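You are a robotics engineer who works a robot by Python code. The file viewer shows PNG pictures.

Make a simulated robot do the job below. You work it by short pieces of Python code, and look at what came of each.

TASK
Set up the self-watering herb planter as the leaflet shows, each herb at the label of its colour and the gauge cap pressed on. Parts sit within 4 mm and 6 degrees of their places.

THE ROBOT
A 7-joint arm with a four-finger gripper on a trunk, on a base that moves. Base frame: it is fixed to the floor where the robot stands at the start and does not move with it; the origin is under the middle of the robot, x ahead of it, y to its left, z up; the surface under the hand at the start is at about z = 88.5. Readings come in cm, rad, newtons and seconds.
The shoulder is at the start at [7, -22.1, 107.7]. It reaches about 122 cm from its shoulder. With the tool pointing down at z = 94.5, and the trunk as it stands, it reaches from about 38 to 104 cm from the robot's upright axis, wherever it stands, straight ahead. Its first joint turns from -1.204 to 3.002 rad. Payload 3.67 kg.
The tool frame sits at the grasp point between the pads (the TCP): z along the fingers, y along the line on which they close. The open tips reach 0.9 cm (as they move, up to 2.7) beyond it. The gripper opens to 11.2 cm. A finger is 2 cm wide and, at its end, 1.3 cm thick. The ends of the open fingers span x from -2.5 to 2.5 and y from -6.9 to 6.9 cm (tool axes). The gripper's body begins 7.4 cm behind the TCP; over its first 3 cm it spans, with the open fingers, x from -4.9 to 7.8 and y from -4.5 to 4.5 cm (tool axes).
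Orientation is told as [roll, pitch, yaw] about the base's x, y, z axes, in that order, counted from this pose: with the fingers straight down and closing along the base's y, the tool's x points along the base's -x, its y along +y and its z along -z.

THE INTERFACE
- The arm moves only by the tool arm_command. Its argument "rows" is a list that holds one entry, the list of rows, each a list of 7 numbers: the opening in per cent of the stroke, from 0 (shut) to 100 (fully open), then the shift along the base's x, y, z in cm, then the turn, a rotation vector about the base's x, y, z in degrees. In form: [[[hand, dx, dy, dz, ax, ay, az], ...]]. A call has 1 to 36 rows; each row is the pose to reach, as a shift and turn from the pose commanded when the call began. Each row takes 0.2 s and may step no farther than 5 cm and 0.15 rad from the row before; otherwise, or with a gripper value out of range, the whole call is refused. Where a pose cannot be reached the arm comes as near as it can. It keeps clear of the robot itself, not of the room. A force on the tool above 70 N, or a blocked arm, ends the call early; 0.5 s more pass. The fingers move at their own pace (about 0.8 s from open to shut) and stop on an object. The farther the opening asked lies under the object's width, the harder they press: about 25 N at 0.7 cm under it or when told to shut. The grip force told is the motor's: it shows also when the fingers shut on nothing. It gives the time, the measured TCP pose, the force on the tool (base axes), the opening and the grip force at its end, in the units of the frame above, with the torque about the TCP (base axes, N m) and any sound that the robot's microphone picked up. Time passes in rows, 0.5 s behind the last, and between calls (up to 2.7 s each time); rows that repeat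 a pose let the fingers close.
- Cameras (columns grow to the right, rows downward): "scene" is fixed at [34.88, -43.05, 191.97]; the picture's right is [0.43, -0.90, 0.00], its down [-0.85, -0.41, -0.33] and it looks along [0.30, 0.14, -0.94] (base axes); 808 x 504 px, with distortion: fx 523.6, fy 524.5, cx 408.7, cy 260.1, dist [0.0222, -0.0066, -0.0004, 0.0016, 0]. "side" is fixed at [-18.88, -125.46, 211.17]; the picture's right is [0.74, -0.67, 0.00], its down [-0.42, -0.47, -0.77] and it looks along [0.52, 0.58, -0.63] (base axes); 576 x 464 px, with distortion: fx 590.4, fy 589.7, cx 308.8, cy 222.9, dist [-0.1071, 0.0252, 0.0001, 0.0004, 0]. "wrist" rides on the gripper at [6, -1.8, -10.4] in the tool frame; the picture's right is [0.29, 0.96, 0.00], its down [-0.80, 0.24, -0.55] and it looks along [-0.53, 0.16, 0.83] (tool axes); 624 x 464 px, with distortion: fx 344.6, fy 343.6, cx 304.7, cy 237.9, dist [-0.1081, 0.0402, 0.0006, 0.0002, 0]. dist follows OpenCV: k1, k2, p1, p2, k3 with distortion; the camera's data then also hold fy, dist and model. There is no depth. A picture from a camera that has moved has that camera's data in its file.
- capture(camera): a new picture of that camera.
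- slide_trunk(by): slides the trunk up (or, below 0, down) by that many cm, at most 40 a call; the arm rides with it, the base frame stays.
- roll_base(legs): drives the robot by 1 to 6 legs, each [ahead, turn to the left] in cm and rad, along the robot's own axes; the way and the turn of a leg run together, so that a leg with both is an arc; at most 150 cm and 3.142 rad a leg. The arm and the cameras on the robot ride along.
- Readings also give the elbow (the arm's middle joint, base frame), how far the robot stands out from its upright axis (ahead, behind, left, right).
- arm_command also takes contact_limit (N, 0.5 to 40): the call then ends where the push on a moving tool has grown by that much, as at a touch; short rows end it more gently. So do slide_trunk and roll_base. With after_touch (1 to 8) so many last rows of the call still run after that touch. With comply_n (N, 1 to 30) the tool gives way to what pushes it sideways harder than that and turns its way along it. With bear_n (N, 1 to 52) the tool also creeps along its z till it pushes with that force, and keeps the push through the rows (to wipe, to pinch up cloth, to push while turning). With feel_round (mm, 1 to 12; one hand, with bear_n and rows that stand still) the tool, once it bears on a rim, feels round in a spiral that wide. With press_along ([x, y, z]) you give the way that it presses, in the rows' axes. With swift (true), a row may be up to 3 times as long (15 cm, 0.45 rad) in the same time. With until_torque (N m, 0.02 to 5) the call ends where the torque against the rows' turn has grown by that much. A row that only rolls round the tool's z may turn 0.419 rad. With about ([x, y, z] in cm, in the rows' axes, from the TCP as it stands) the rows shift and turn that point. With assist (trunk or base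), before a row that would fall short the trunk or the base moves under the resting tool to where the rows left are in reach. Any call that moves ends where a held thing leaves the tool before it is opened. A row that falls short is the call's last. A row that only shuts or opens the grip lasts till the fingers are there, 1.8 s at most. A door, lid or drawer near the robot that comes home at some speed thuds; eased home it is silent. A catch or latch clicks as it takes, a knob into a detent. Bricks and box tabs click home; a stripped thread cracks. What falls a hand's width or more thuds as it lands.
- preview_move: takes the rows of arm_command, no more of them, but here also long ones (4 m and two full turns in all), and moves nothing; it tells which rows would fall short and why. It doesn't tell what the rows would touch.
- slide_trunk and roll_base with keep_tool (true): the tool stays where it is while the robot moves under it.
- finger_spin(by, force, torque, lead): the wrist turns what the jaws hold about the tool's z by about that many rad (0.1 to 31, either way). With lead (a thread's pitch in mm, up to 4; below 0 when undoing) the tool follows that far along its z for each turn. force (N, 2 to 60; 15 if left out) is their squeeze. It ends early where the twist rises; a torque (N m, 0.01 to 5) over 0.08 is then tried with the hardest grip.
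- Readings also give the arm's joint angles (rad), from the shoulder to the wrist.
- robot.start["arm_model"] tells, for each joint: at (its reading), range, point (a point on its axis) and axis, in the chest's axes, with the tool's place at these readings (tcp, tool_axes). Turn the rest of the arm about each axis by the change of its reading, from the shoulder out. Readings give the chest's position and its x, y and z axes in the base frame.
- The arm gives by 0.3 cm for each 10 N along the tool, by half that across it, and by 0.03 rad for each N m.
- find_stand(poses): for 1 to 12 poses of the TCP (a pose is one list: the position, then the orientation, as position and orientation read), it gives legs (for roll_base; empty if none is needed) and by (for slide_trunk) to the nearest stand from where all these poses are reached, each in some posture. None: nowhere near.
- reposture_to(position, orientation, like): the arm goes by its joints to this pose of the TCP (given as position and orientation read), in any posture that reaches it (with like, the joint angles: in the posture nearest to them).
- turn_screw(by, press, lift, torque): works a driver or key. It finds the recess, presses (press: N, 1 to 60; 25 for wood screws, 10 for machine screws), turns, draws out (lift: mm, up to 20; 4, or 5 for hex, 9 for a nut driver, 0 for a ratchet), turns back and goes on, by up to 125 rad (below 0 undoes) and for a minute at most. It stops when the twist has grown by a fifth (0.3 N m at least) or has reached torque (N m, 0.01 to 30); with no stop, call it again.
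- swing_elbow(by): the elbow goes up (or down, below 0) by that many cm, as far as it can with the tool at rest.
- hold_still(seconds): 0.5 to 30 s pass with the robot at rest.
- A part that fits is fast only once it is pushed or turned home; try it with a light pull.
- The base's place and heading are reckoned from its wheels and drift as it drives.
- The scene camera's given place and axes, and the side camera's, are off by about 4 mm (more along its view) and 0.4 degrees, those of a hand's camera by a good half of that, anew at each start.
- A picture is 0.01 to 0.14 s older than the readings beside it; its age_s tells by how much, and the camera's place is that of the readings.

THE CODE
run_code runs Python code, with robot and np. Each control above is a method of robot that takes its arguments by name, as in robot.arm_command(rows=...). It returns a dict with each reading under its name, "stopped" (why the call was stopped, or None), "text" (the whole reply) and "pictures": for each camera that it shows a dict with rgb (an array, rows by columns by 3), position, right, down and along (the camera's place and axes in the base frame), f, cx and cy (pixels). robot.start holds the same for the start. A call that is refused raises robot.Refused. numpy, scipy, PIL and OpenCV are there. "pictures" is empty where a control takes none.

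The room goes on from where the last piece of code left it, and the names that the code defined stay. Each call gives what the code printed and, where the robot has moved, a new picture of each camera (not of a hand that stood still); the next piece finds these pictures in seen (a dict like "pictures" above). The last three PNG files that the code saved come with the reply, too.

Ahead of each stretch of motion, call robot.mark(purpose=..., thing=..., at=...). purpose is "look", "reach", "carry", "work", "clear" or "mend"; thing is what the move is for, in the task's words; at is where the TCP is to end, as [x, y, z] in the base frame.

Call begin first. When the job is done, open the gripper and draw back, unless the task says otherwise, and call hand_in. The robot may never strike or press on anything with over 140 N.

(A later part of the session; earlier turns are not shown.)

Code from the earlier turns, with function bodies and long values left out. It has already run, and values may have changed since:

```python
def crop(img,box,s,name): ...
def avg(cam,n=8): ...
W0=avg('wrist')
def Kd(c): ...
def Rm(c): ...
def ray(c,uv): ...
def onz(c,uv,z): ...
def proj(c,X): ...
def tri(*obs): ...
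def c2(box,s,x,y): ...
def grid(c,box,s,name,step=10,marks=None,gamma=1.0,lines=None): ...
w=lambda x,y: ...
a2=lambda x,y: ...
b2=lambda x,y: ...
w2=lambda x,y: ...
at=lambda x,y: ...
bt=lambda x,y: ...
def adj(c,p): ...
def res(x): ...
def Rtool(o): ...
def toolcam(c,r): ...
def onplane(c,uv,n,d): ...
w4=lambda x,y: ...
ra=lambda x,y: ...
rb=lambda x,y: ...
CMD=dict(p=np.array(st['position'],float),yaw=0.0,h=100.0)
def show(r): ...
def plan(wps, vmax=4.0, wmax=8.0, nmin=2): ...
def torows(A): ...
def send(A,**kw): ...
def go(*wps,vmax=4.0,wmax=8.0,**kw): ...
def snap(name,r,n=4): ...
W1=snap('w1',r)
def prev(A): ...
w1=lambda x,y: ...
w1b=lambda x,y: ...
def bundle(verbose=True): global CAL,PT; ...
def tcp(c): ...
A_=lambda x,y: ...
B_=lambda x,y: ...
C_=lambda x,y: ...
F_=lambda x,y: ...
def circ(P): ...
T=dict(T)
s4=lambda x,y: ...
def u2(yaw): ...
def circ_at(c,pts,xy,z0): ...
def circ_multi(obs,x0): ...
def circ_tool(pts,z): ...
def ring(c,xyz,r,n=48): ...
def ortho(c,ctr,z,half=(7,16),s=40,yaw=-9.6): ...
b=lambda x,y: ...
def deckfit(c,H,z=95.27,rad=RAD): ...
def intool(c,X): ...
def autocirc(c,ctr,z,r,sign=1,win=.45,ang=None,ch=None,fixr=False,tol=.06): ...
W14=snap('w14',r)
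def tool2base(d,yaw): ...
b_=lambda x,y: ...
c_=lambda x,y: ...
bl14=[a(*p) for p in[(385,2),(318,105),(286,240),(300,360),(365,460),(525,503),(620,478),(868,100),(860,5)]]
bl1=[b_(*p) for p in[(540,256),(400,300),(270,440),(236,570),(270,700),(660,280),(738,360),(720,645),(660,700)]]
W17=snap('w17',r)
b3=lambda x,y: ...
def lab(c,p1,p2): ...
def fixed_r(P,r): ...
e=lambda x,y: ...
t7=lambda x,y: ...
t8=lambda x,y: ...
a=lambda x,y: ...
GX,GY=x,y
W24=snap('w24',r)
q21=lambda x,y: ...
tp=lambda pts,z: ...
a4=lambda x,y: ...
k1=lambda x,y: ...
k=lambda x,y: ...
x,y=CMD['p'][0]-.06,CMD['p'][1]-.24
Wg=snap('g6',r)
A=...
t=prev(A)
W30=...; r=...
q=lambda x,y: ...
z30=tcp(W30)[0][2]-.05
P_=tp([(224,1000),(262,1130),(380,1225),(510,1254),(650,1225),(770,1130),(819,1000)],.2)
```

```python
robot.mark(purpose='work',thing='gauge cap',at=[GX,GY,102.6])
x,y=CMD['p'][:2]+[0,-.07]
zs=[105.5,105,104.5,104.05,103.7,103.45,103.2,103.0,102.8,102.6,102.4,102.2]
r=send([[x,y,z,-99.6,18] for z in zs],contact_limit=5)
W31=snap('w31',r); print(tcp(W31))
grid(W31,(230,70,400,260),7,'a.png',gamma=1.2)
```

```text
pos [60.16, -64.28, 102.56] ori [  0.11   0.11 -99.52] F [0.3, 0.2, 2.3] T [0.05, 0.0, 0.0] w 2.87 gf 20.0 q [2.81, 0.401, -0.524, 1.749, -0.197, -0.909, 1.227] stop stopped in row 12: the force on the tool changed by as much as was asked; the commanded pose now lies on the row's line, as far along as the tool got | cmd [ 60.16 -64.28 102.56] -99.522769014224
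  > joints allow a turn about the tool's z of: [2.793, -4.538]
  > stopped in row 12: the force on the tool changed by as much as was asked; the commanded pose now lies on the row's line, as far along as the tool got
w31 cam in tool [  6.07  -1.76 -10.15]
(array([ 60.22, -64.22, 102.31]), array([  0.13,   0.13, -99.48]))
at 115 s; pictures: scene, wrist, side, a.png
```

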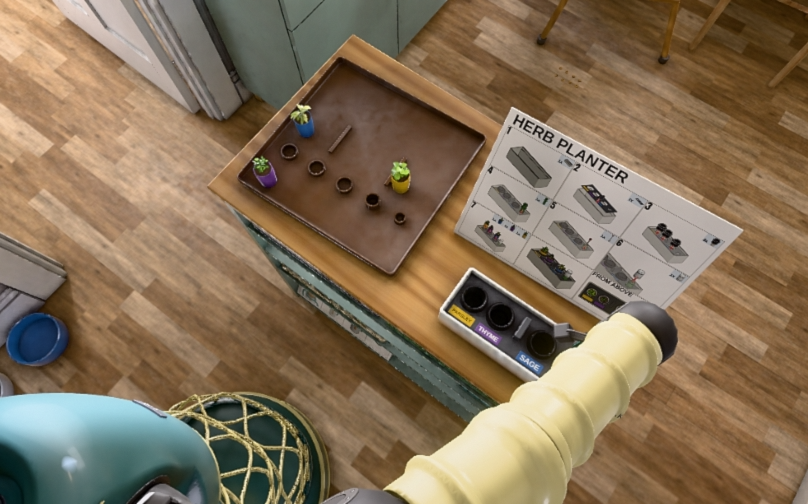

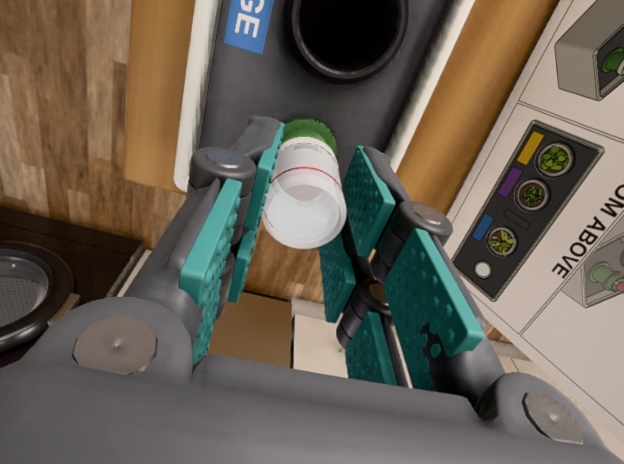

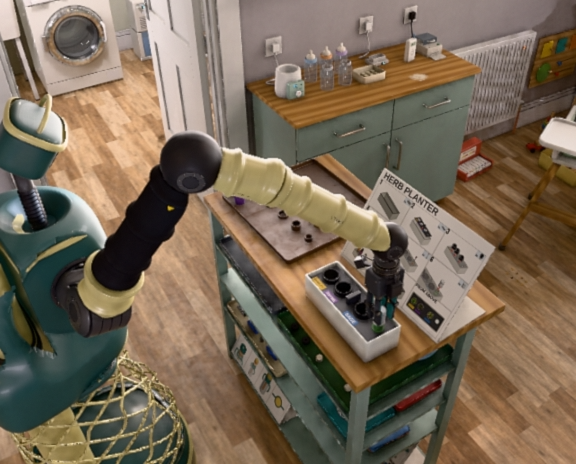

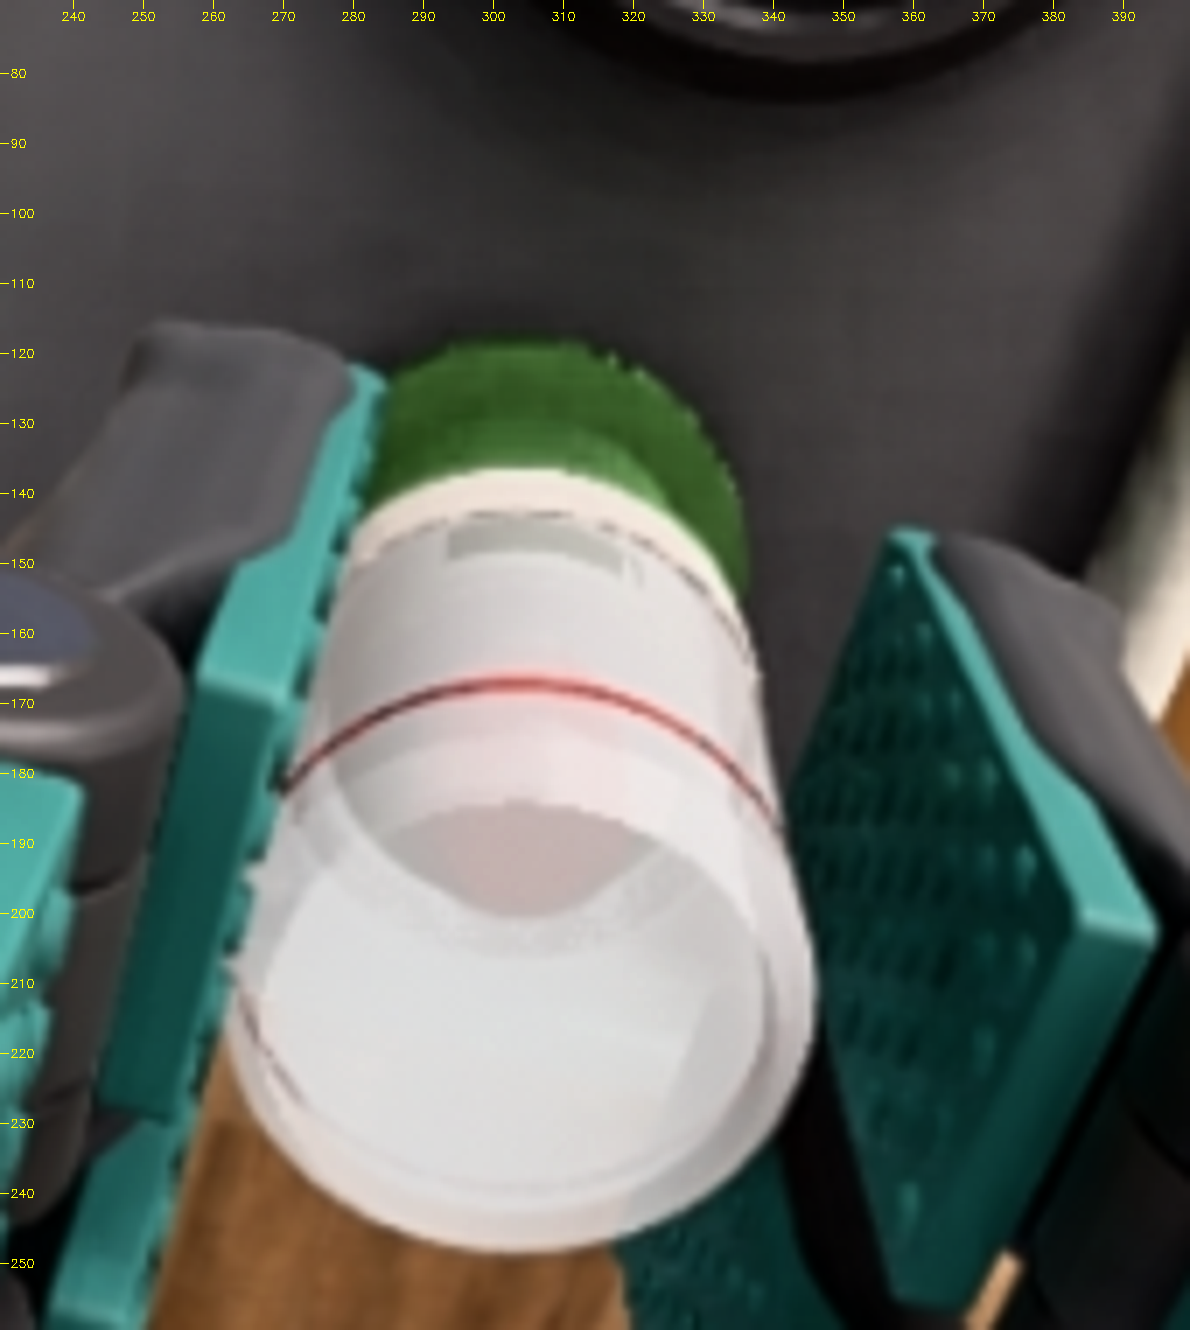

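```python
CMD['p']=np.array([x,y,102.5]); CMD['yaw']=-99.6
r=send([[x,y,102.5,-99.6,12]]*9,bear_n=20)
print(r['text'])
W32=snap('w32',r); print(tcp(W32))
grid(W32,(230,70,400,260),7,'a.png',gamma=1.2)
```

```text
pos [60.17, -64.26, 102.58] ori [  0.34  -0.23 -99.58] F [-1.9, -0.3, 19.0] T [0.1, -0.01, 0.02] w 2.84 gf 23.6 q [2.805, 0.4, -0.524, 1.749, -0.195, -0.904, 1.229] stop None | cmd [ 60.17 -64.26 102.58] -99.58006479373708
  > mean force: [-1.37, 0.0, 19.37]
  > joints allow a turn about the tool's z of: [2.793, -4.538]
  > heard: snap
clock: 117.3
position: [60.17, -64.26, 102.58]
orientation: [0.006, -0.004, -1.738]
ft_force: [-1.9, -0.3, 19.0]
mean force: [-1.37, 0.0, 19.37]
wrist_torque: [0.1, -0.01, 0.02]
gripper_width: 2.84
gripper_force: 23.6
joint angles: [2.805, 0.4, -0.524, 1.749, -0.195, -0.904, 1.229]
elbow: [25.48, -44.09, 151.31]
joints allow a turn about the tool's z of: [2.793, -4.538]
trunk travel left (down, up): [-52.6, 31.4]
robot x, y, heading: [0.39, 0.07, 0.003]
stands out: [66.9, 28.0, 30.0, 70.6]
chest position: [-0.09, 0.08, 107.67]
chest axes: [[1.0, 0.0, 0.001], [0.0, 1.0, -0.0006], [-0.001, 0.0006, 1.0]]
heard: snap
w32 cam in tool [  6.03  -1.75 -10.16]
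(array([ 60.22, -64.22, 102.33]), array([  0.27,  -0.13, -99.57]))
at 117 s; pictures: scene, wrist, side, a.png
```

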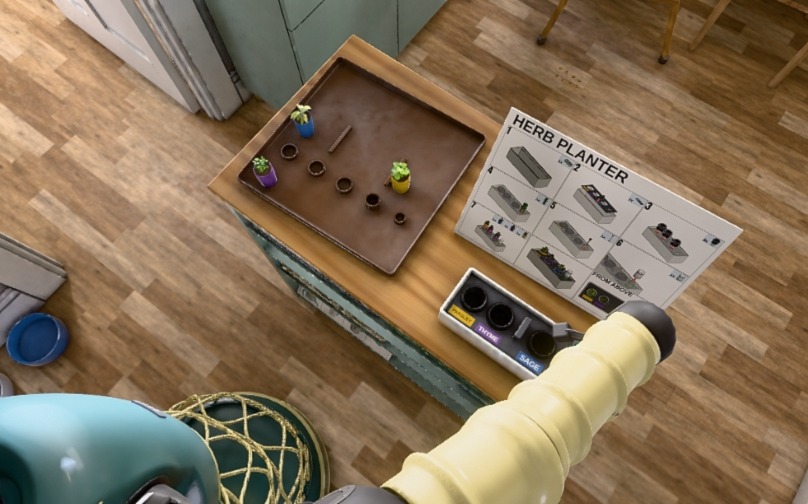

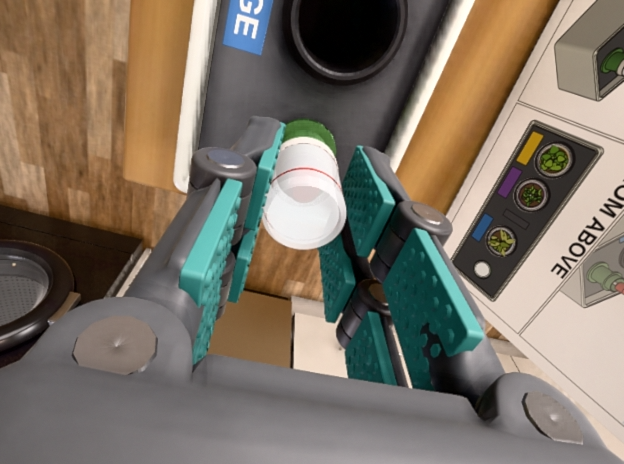

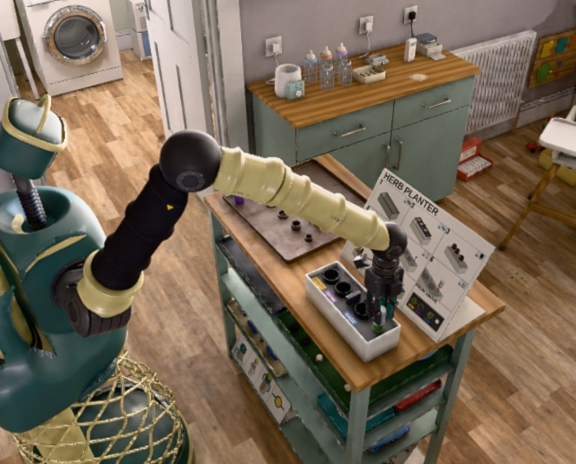

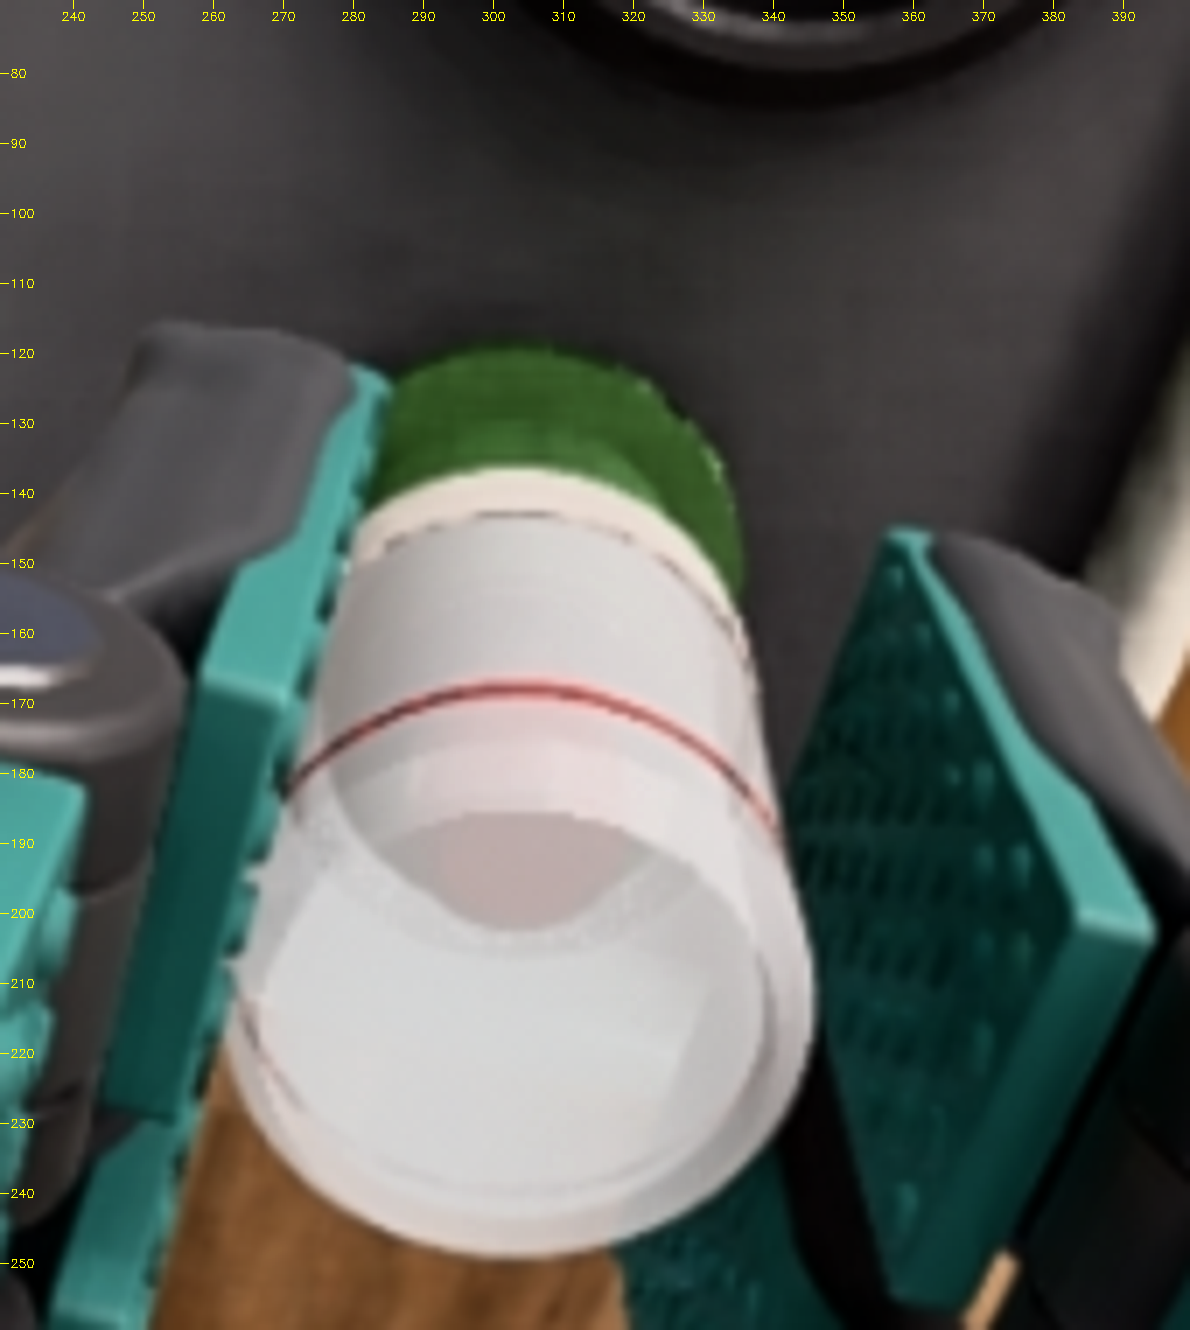

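```python
CMD['p']=np.array([x,y,101.95]); CMD['yaw']=-99.6
robot.mark(purpose='clear',thing='gauge cap',at=[x,y,106.5])
r=send([[x,y,102.35,-99.6,40],[x,y,102.7,-99.6,40],[x,y,103.7,-99.6,40],[x,y,105.1,-99.6,40],[x,y+.1,106.6,-99.6,42]])
W33=snap('w33',r); print(tcp(W33))
dz=(tcp(W33)[0][2]+.2+r['position'][2]+.04)/2-CMD['p'][2]; print('dz',dz); CMD['p'][2]+=dz
robot.mark(purpose='reach',thing='blue herb (sage)',at=[85.05,7.1,95.3])
A=plan([(62.5,-55,108.5,-99.3,46),(74,-22,107.5,-98,52),(83.8,4.5,105,-97,54),(85.1,7.1,101.6,-97,54)],vmax=4.5)
t=prev(A); print(len(A),t)
if 'every row' in t:
    r=send(A); W34=snap('w34',r); print(tcp(W34))
    grid(W34,(220,60,400,260),7,'a.png',gamma=.9)
    grid(W33,(230,70,400,260),5,'b.png',gamma=1.2)
    D34=avg('side',3); grid(D34,(345,285,415,345),14,'c.png',gamma=.8)
```

```text
pos [60.06, -64.2, 106.27] ori [  0.06   0.17 -99.41] F [-0.7, 0.4, 0.5] T [-0.01, -0.01, 0.03] w 4.64 gf 0.0 q [2.841, 0.375, -0.532, 1.723, -0.18, -0.976, 1.215] stop None | cmd [ 60.23 -64.14 106.6 ] -99.6
  > joints allow a turn about the tool's z of: [2.793, -4.538]
w33 cam in tool [  6.03  -1.75 -10.14]
(array([ 60.11, -64.16, 106.  ]), array([  0.05,   0.28, -99.44]))
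dz -0.3437872094770711
20 every row is in reach
pos [85.1, 6.96, 101.6] ori [  0.     0.06 -97.06] F [0.5, -0.1, 0.2] T [0.03, 0.0, 0.03] w 5.99 gf 0.1 q [2.396, -0.236, 0.278, 1.271, -0.023, -1.098, 2.065] stop None | cmd [ 85.1   7.1 101.6] -97.0
  > joints allow a turn about the tool's z of: [0.175, -5.585]
w34 cam in tool [  6.12  -1.81 -10.26]
(array([ 85.13,   7.09, 101.46]), array([  0.  ,   0.05, -96.88]))
at 124 s; pictures: scene, wrist, side, a.png, b.png, c.png
```

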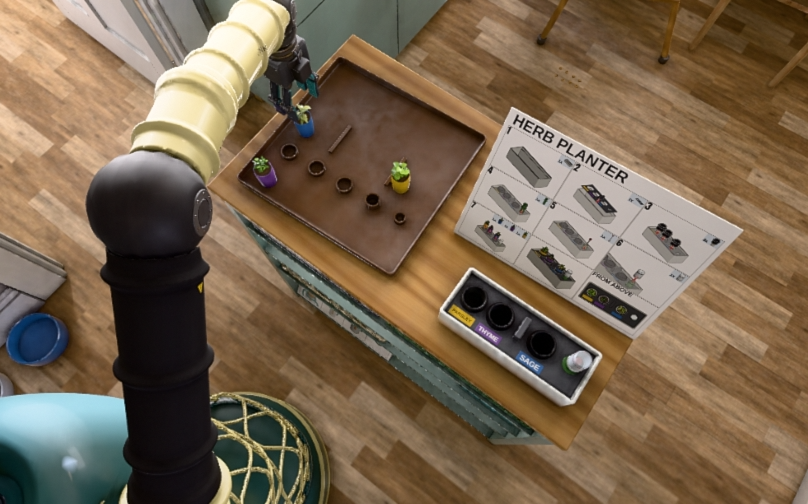

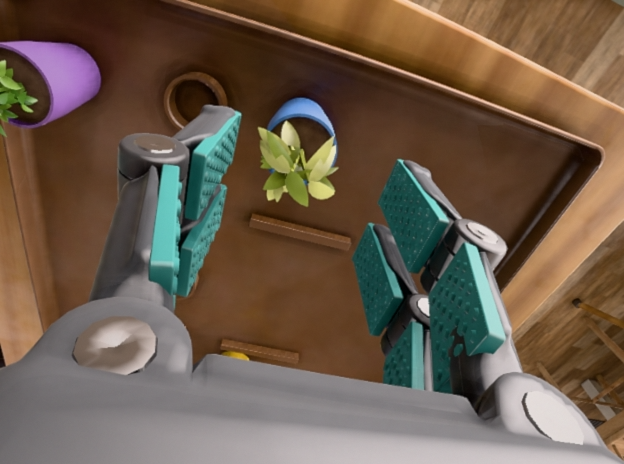

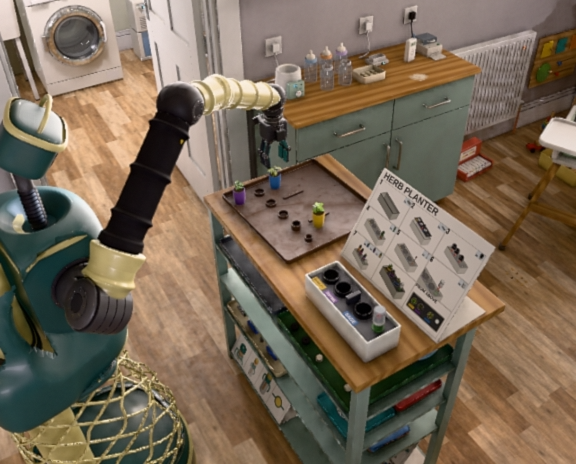

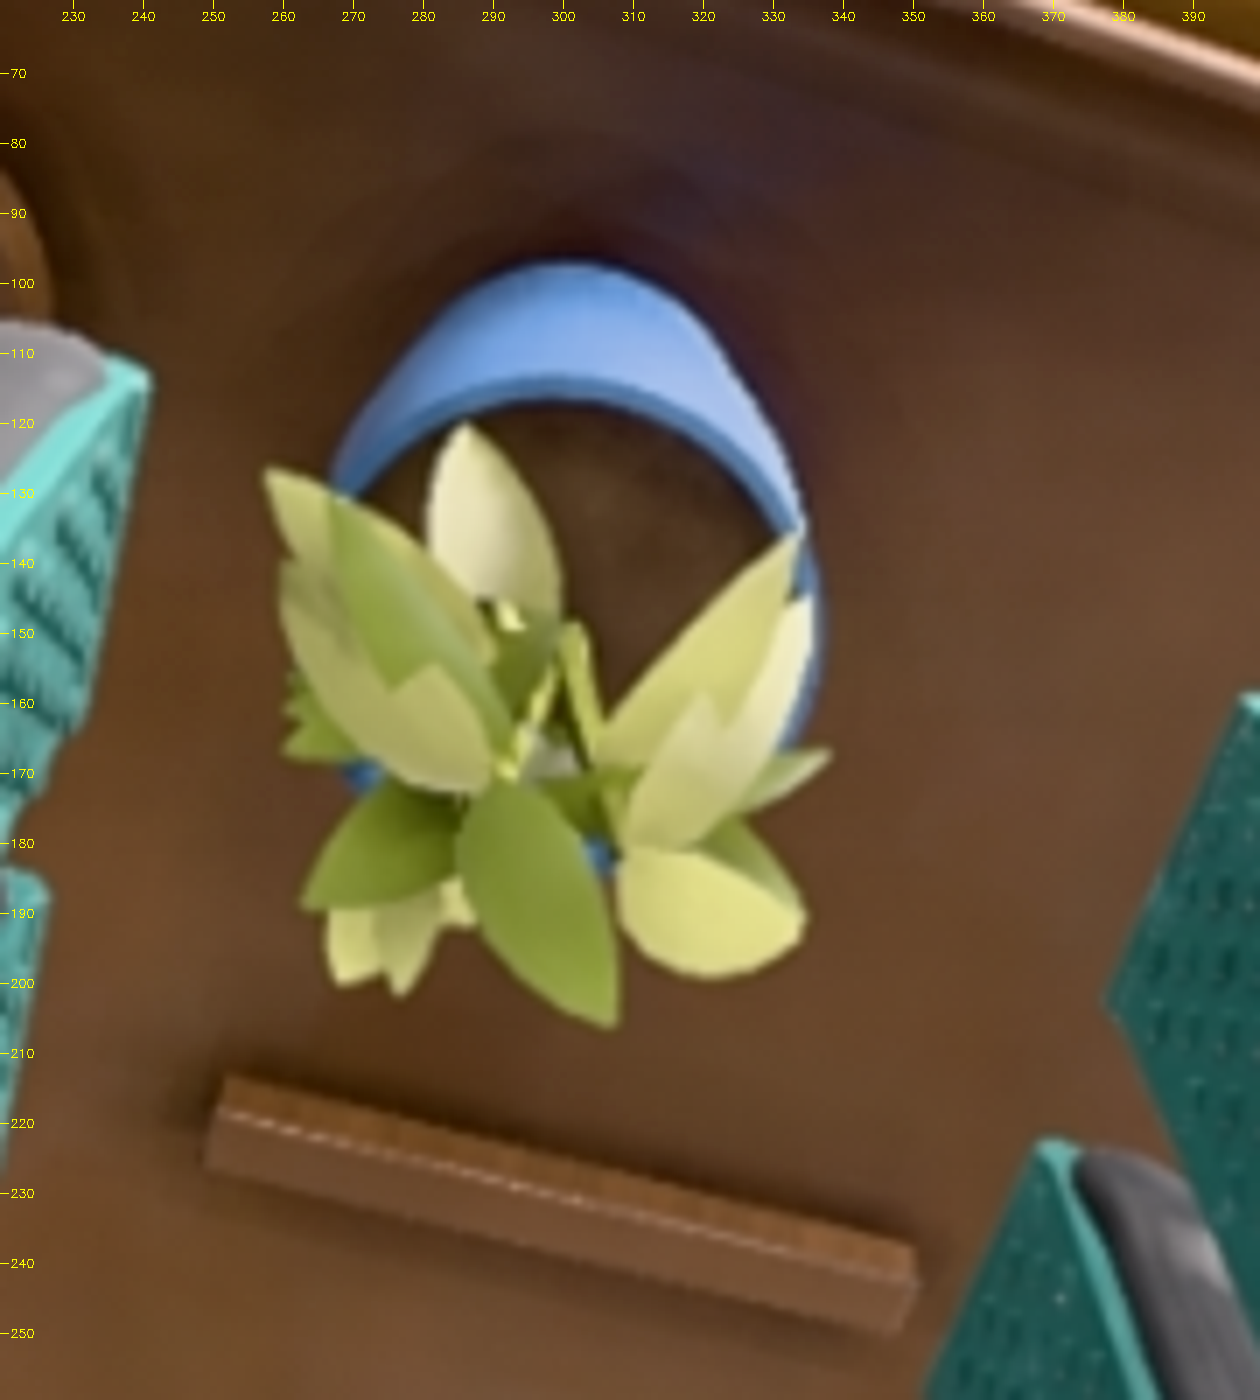

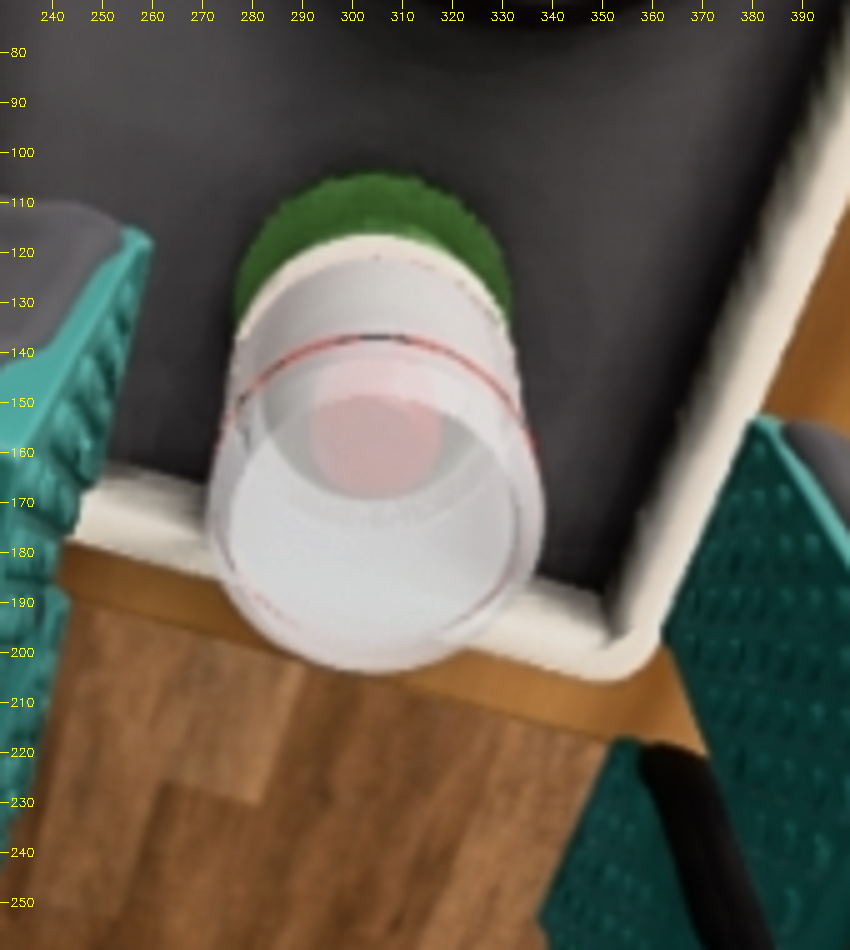

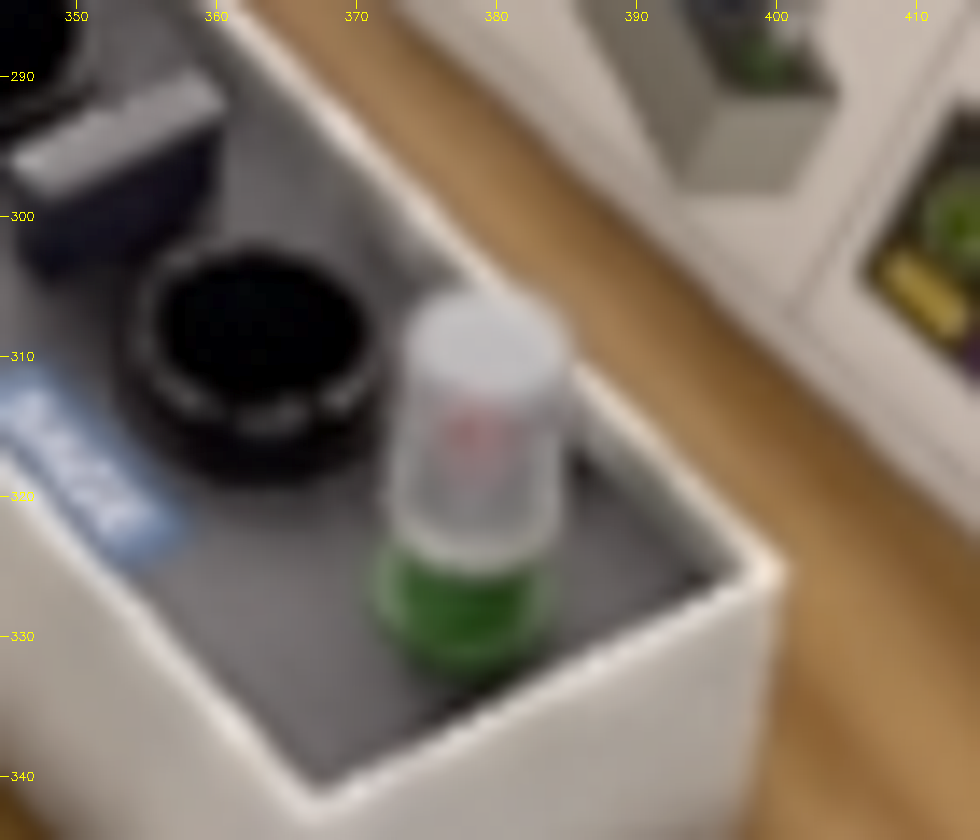

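```python
q=lambda x,y:c2((220,60),7,x,y); q17=lambda x,y:c2((150,0),3,x,y)
rim34=[q(*p) for p in[(335,485),(400,415),(480,382),(555,374),(640,388),(730,440),(795,510),(825,620),(810,725)]]
bot34=[q(*p) for p in[(450,312),(505,272),(570,260),(635,273),(690,312)]]
bl17=[q17(*p) for p in[(790,472),(850,451),(900,456),(945,492),(961,540),(948,590)]]
print(circ_multi([(W34,rim34),(W14,bl14),(W1,bl1),(W17,bl17)],[85,7,94.2,2]))
for z in(93.8,94.0,94.2):
    cc=circ(onz(W34,rim34,z)); print(z,cc,intool(W34,np.r_[cc[0],z]),'foot',circ_at(W34,bot34,cc[0],89))
print(circ(onz(W34,bot34,88.95)))
grid(W17,(80,55,220,185),9,'a.png'); grid(W34,(0,30,110,145),9,'b.png')
```

```text
(array([84.95,  7.07, 94.18,  2.02]), np.float64(0.09))
93.8 (array([84.84,  6.9 ]), np.float64(2.103), 0.015) [-0.23 -0.27  7.66] foot (array([87.15,  1.64]), np.float64(0.03))
94.0 (array([84.83,  6.97]), np.float64(2.08), 0.015) [-0.16 -0.28  7.46] foot (array([87.43,  1.63]), np.float64(0.03))
94.2 (array([84.82,  7.04]), np.float64(2.057), 0.015) [-0.09 -0.3   7.26] foot (array([87.7 ,  1.61]), np.float64(0.03))
(array([84.84,  7.36]), np.float64(1.533), 0.004)
at 124 s; pictures: a.png, b.png
```

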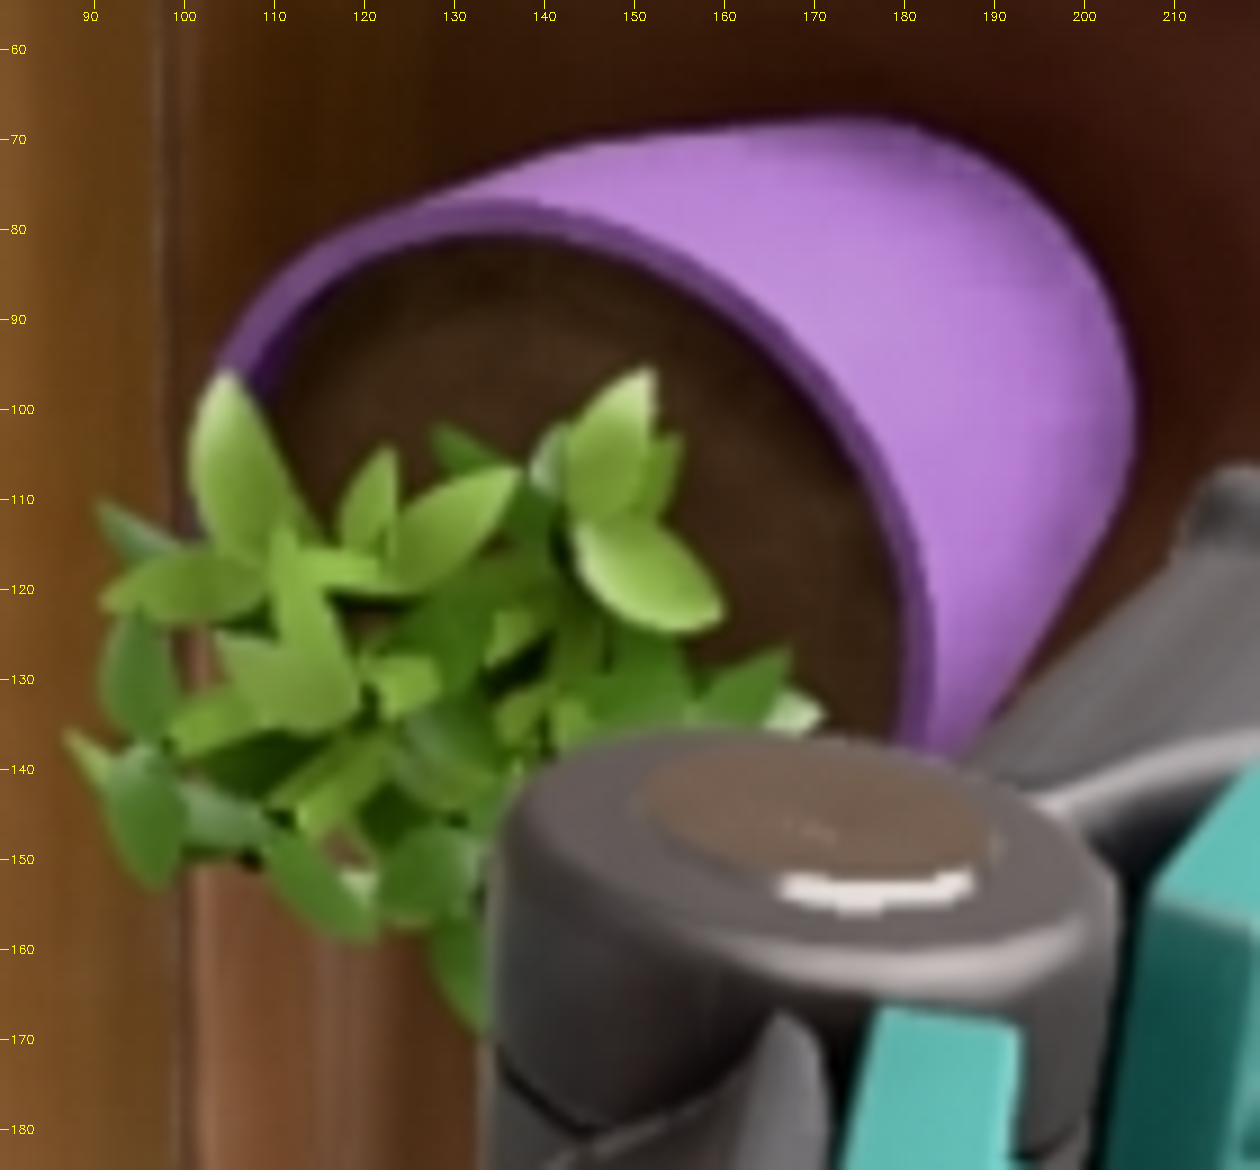

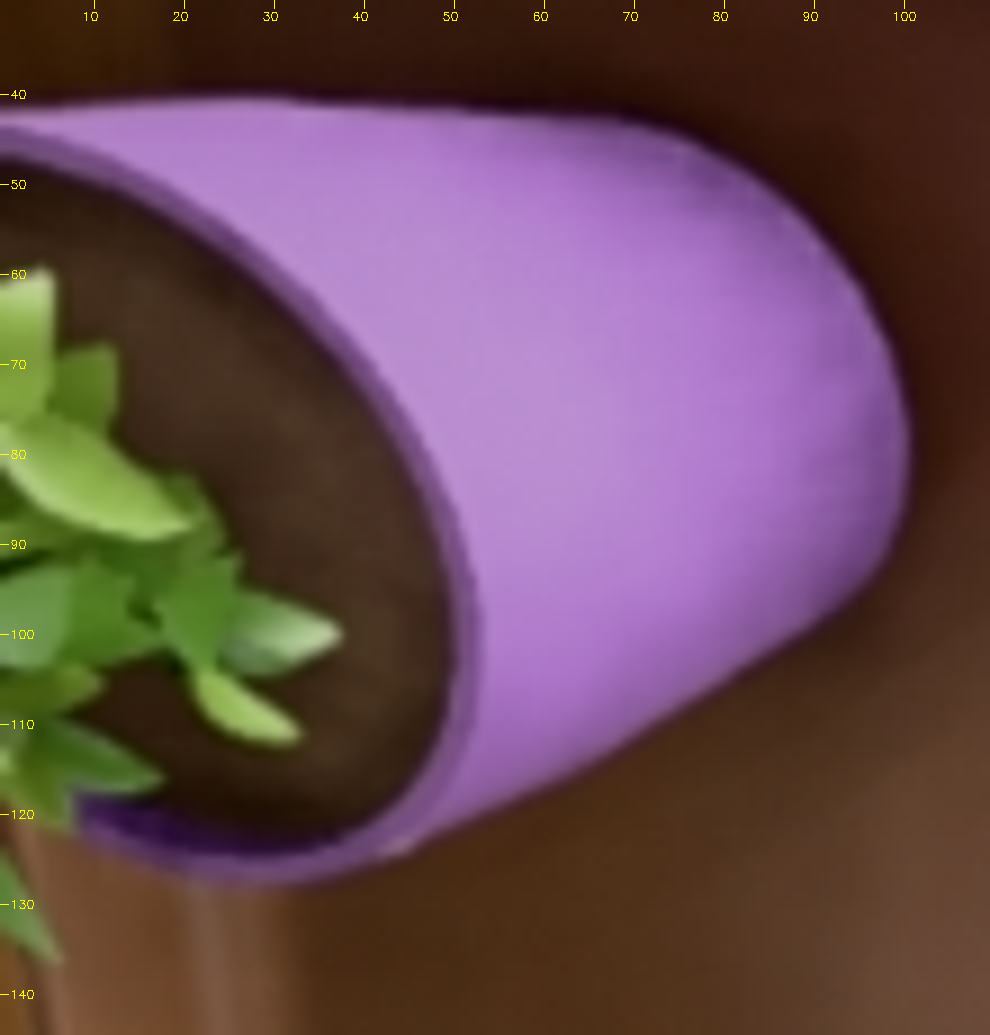

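```python
p17=lambda x,y:c2((80,55),9,x,y); p34=lambda x,y:c2((0,30),9,x,y)
pu17=[p17(*p) for p in[(222,355),(300,258),(400,208),(500,199),(620,220),(740,285),(850,400),(915,540),(935,660),(925,745)]]
pu34=[p34(*p) for p in[(5,127),(150,175),(290,275),(400,410),(465,540),(482,650),(460,770),(380,857),(260,885),(130,855)]]
pu0=[w2(*p) for p in[(1158,155),(1075,185),(1040,260),(1070,340),(1275,260),(1240,185),(1265,310)]]
print(circ_multi([(W17,pu17),(W34,pu34)],[70.3,8,94.3,2]),circ_multi([(W17,pu17),(W34,pu34),(W0,pu0)],[70.3,8,94.3,2]))
for z in(94.2,94.5): print(z,circ(onz(W17,pu17,z)),circ(onz(W34,pu34,z)))
y24=lambda x,y:c2((390,20),9,x,y)
ye24=[y24(*p) for p in[(825,235),(720,172),(600,158),(450,215),(330,340),(262,500),(270,690),(350,810),(500,862),(912,480)]]
for z in(94.2,94.5): print(z,'yellow',circ(onz(W24,ye24,z)),'blue',circ(onz(W34,rim34,z)),intool(W34,np.r_[circ(onz(W34,rim34,z))[0],z]))
```

```text
(array([70.36,  8.29, 94.68,  1.95]), np.float64(0.013)) (array([70.24,  8.13, 94.45,  1.99]), np.float64(0.097))
94.2 (array([70.15,  8.13]), np.float64(2.012), 0.009) (array([69.99,  8.14]), np.float64(1.99), 0.013)
94.5 (array([70.28,  8.23]), np.float64(1.975), 0.009) (array([70.23,  8.23]), np.float64(1.956), 0.012)
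94.2 yellow (array([ 81.85, -18.45]), np.float64(2.013), 0.02) blue (array([84.82,  7.04]), np.float64(2.057), 0.015) [-0.09 -0.3   7.26]
94.5 yellow (array([ 81.73, -18.43]), np.float64(1.982), 0.02) blue (array([84.81,  7.14]), np.float64(2.022), 0.014) [ 0.01 -0.33  6.96]
at 124 s; pictures: none, as the robot has not moved
```

```python
x,y=CMD['p'][0]-.19,CMD['p'][1]-.06
r=send([[x,y,100.6,-97,54],[x,y,99.1,-97,54],[x,y,97.5,-97,54],[x,y,96.3,-97,54],[x,y,95.72,-97,52],[x,y,95.72,-97,29]])
Wg=snap('g7',r); print(tcp(Wg))
grid(Wg,(220,90,400,330),6,'a.png')
```

```text
pos [84.76, 6.95, 95.82] ori [ -0.06   0.06 -96.94] F [-0.4, 0.5, 1.3] T [-0.01, 0.01, 0.0] w 4.67 gf 24.6 q [2.346, -0.243, 0.272, 1.311, -0.033, -1.011, 2.072] stop None | cmd [84.91  7.04 95.72] -97.0
  > joints allow a turn about the tool's z of: [0.175, -5.585]
g7 cam in tool [  6.02  -1.71 -10.12]
(array([84.82,  6.96, 95.54]), array([ -0.19,   0.06, -97.01]))
at 125 s; pictures: scene, wrist, side, a.png
```

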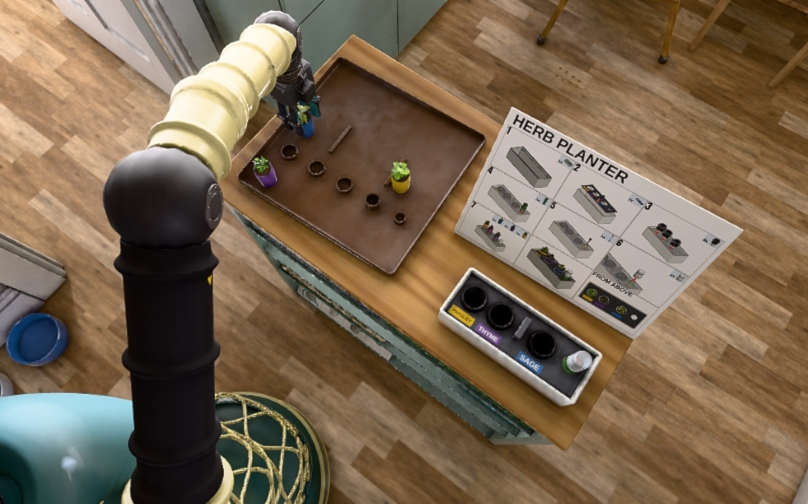

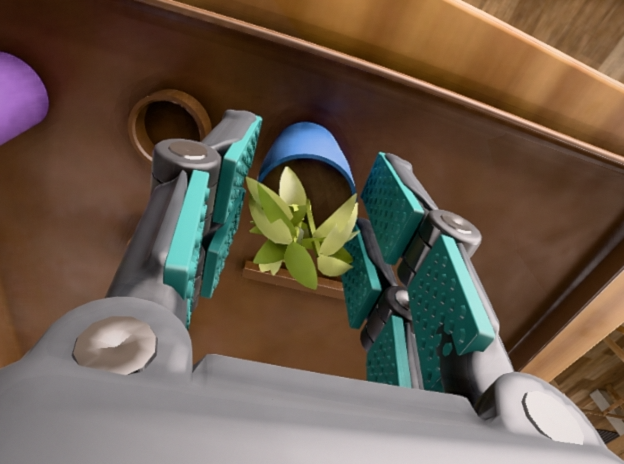

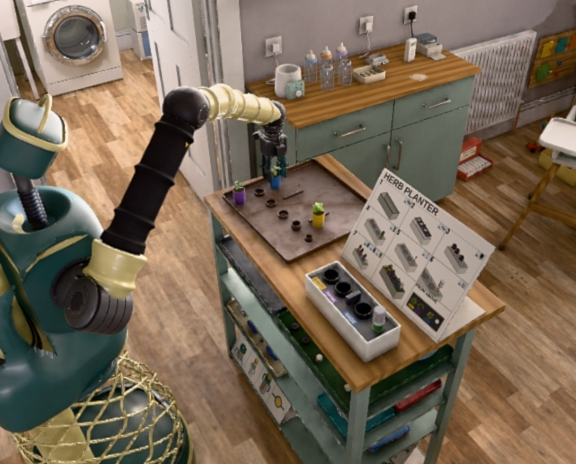

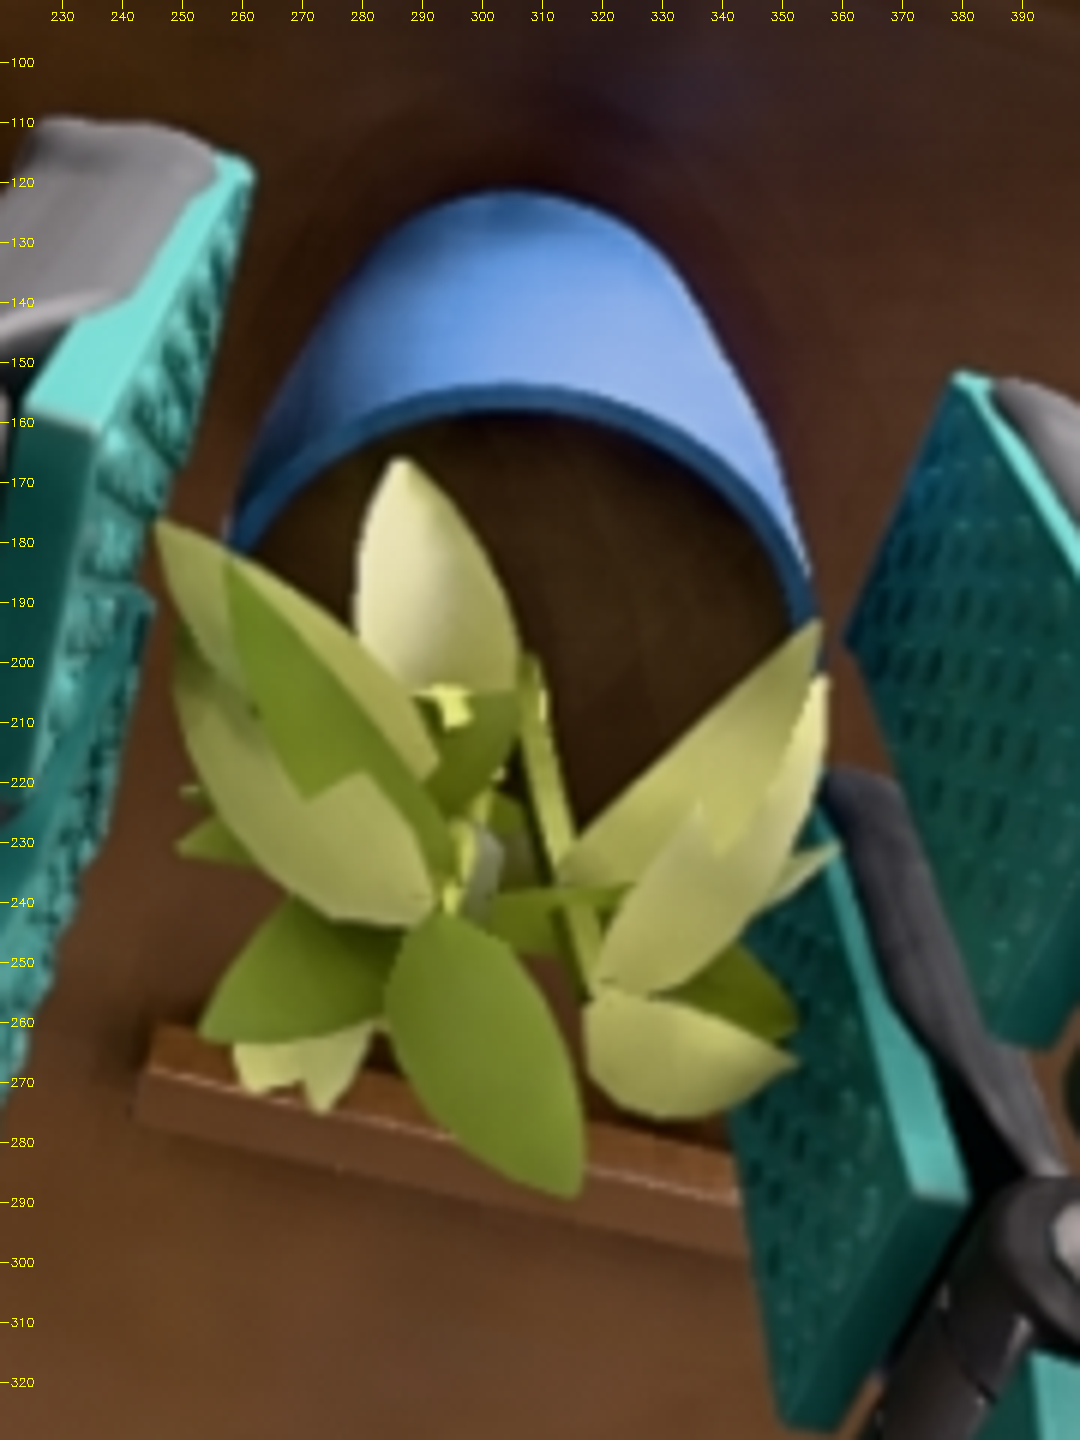

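```python
q=lambda x,y:c2((220,90),6,x,y)
rimg=[q(*p) for p in[(228,535),(300,448),(400,398),(510,382),(620,400),(720,455),(790,545),(820,620)]]
for z in(.8,1.0,1.2): print(z,circ_tool(rimg,z))
footg=[q(*p) for p in[(385,240),(440,203),(515,189),(590,203),(655,243)]]
print('foot',circ_tool(footg,6.6))
print('tips',[onplane(T,q(*p),(0,0,1),2.5).round(2) for p in[(256,172),(187,465),(155,603),(955,372),(842,638)]])
q34=lambda x,y:c2((220,60),7,x,y)
L34=[(266,470),(465,424),(797,535),(831,752),(806,920),(615,1027),(400,996),(338,986),(302,906),(283,750),(810,597)]
Lg=[(157,521),(402,458),(820,620),(840,846),(797,1061),(577,1196),(322,1112),(247,1090),(200,1038),(178,853),(826,678)]
for p1,p2 in zip(L34,Lg):
    X,e_=tri((W34,q34(*p1)),(Wg,q(*p2))); print(intool(Wg,X).round(2),e_)
grid(Wg,(200,130,300,300),8,'a.png',gamma=.7); grid(Wg,(310,150,410,320),8,'b.png',gamma=.7)
Dg=avg('side',4); grid(Dg,(250,130,305,200),16,'c.png',gamma=.7)
```

```text
0.8 (array([ 0.31, -0.12]), np.float64(1.917), 0.009)
1.0 (array([ 0.21, -0.09]), np.float64(1.951), 0.009)
1.2 (array([ 0.11, -0.06]), np.float64(1.985), 0.009)
foot (array([0.18, 0.  ]), np.float64(1.646), 0.006)
tips [array([ 2.42, -2.37,  2.5 ]), array([ 0.41, -2.37,  2.5 ]), array([-0.65, -2.37,  2.5 ]), array([2.48, 2.26, 2.5 ]), array([0.46, 2.27, 2.5 ])]
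[ 1.3  -2.33 -0.38] [0.0, 0.0]
[ 1.88 -1.16 -0.06] [0.01, 0.01]
[ 2.04  1.04 -1.  ] [0.03, 0.03]
[ 0.47  1.88 -0.37] [0.04, 0.04]
[-0.47  1.92 -1.21] [0.08, 0.08]
[-1.34  0.83 -1.79] [0.04, 0.04]
[-2.13 -0.55 -0.64] [0.03, 0.03]
[-2.33 -1.   -0.35] [0.03, 0.03]
[-1.35 -1.41 -1.18] [0.02, 0.02]
[-0.43 -1.79 -0.78] [0.01, 0.01]
[ 1.54  1.34 -0.56] [0.03, 0.03]
at 125 s; pictures: a.png, b.png, c.png
```

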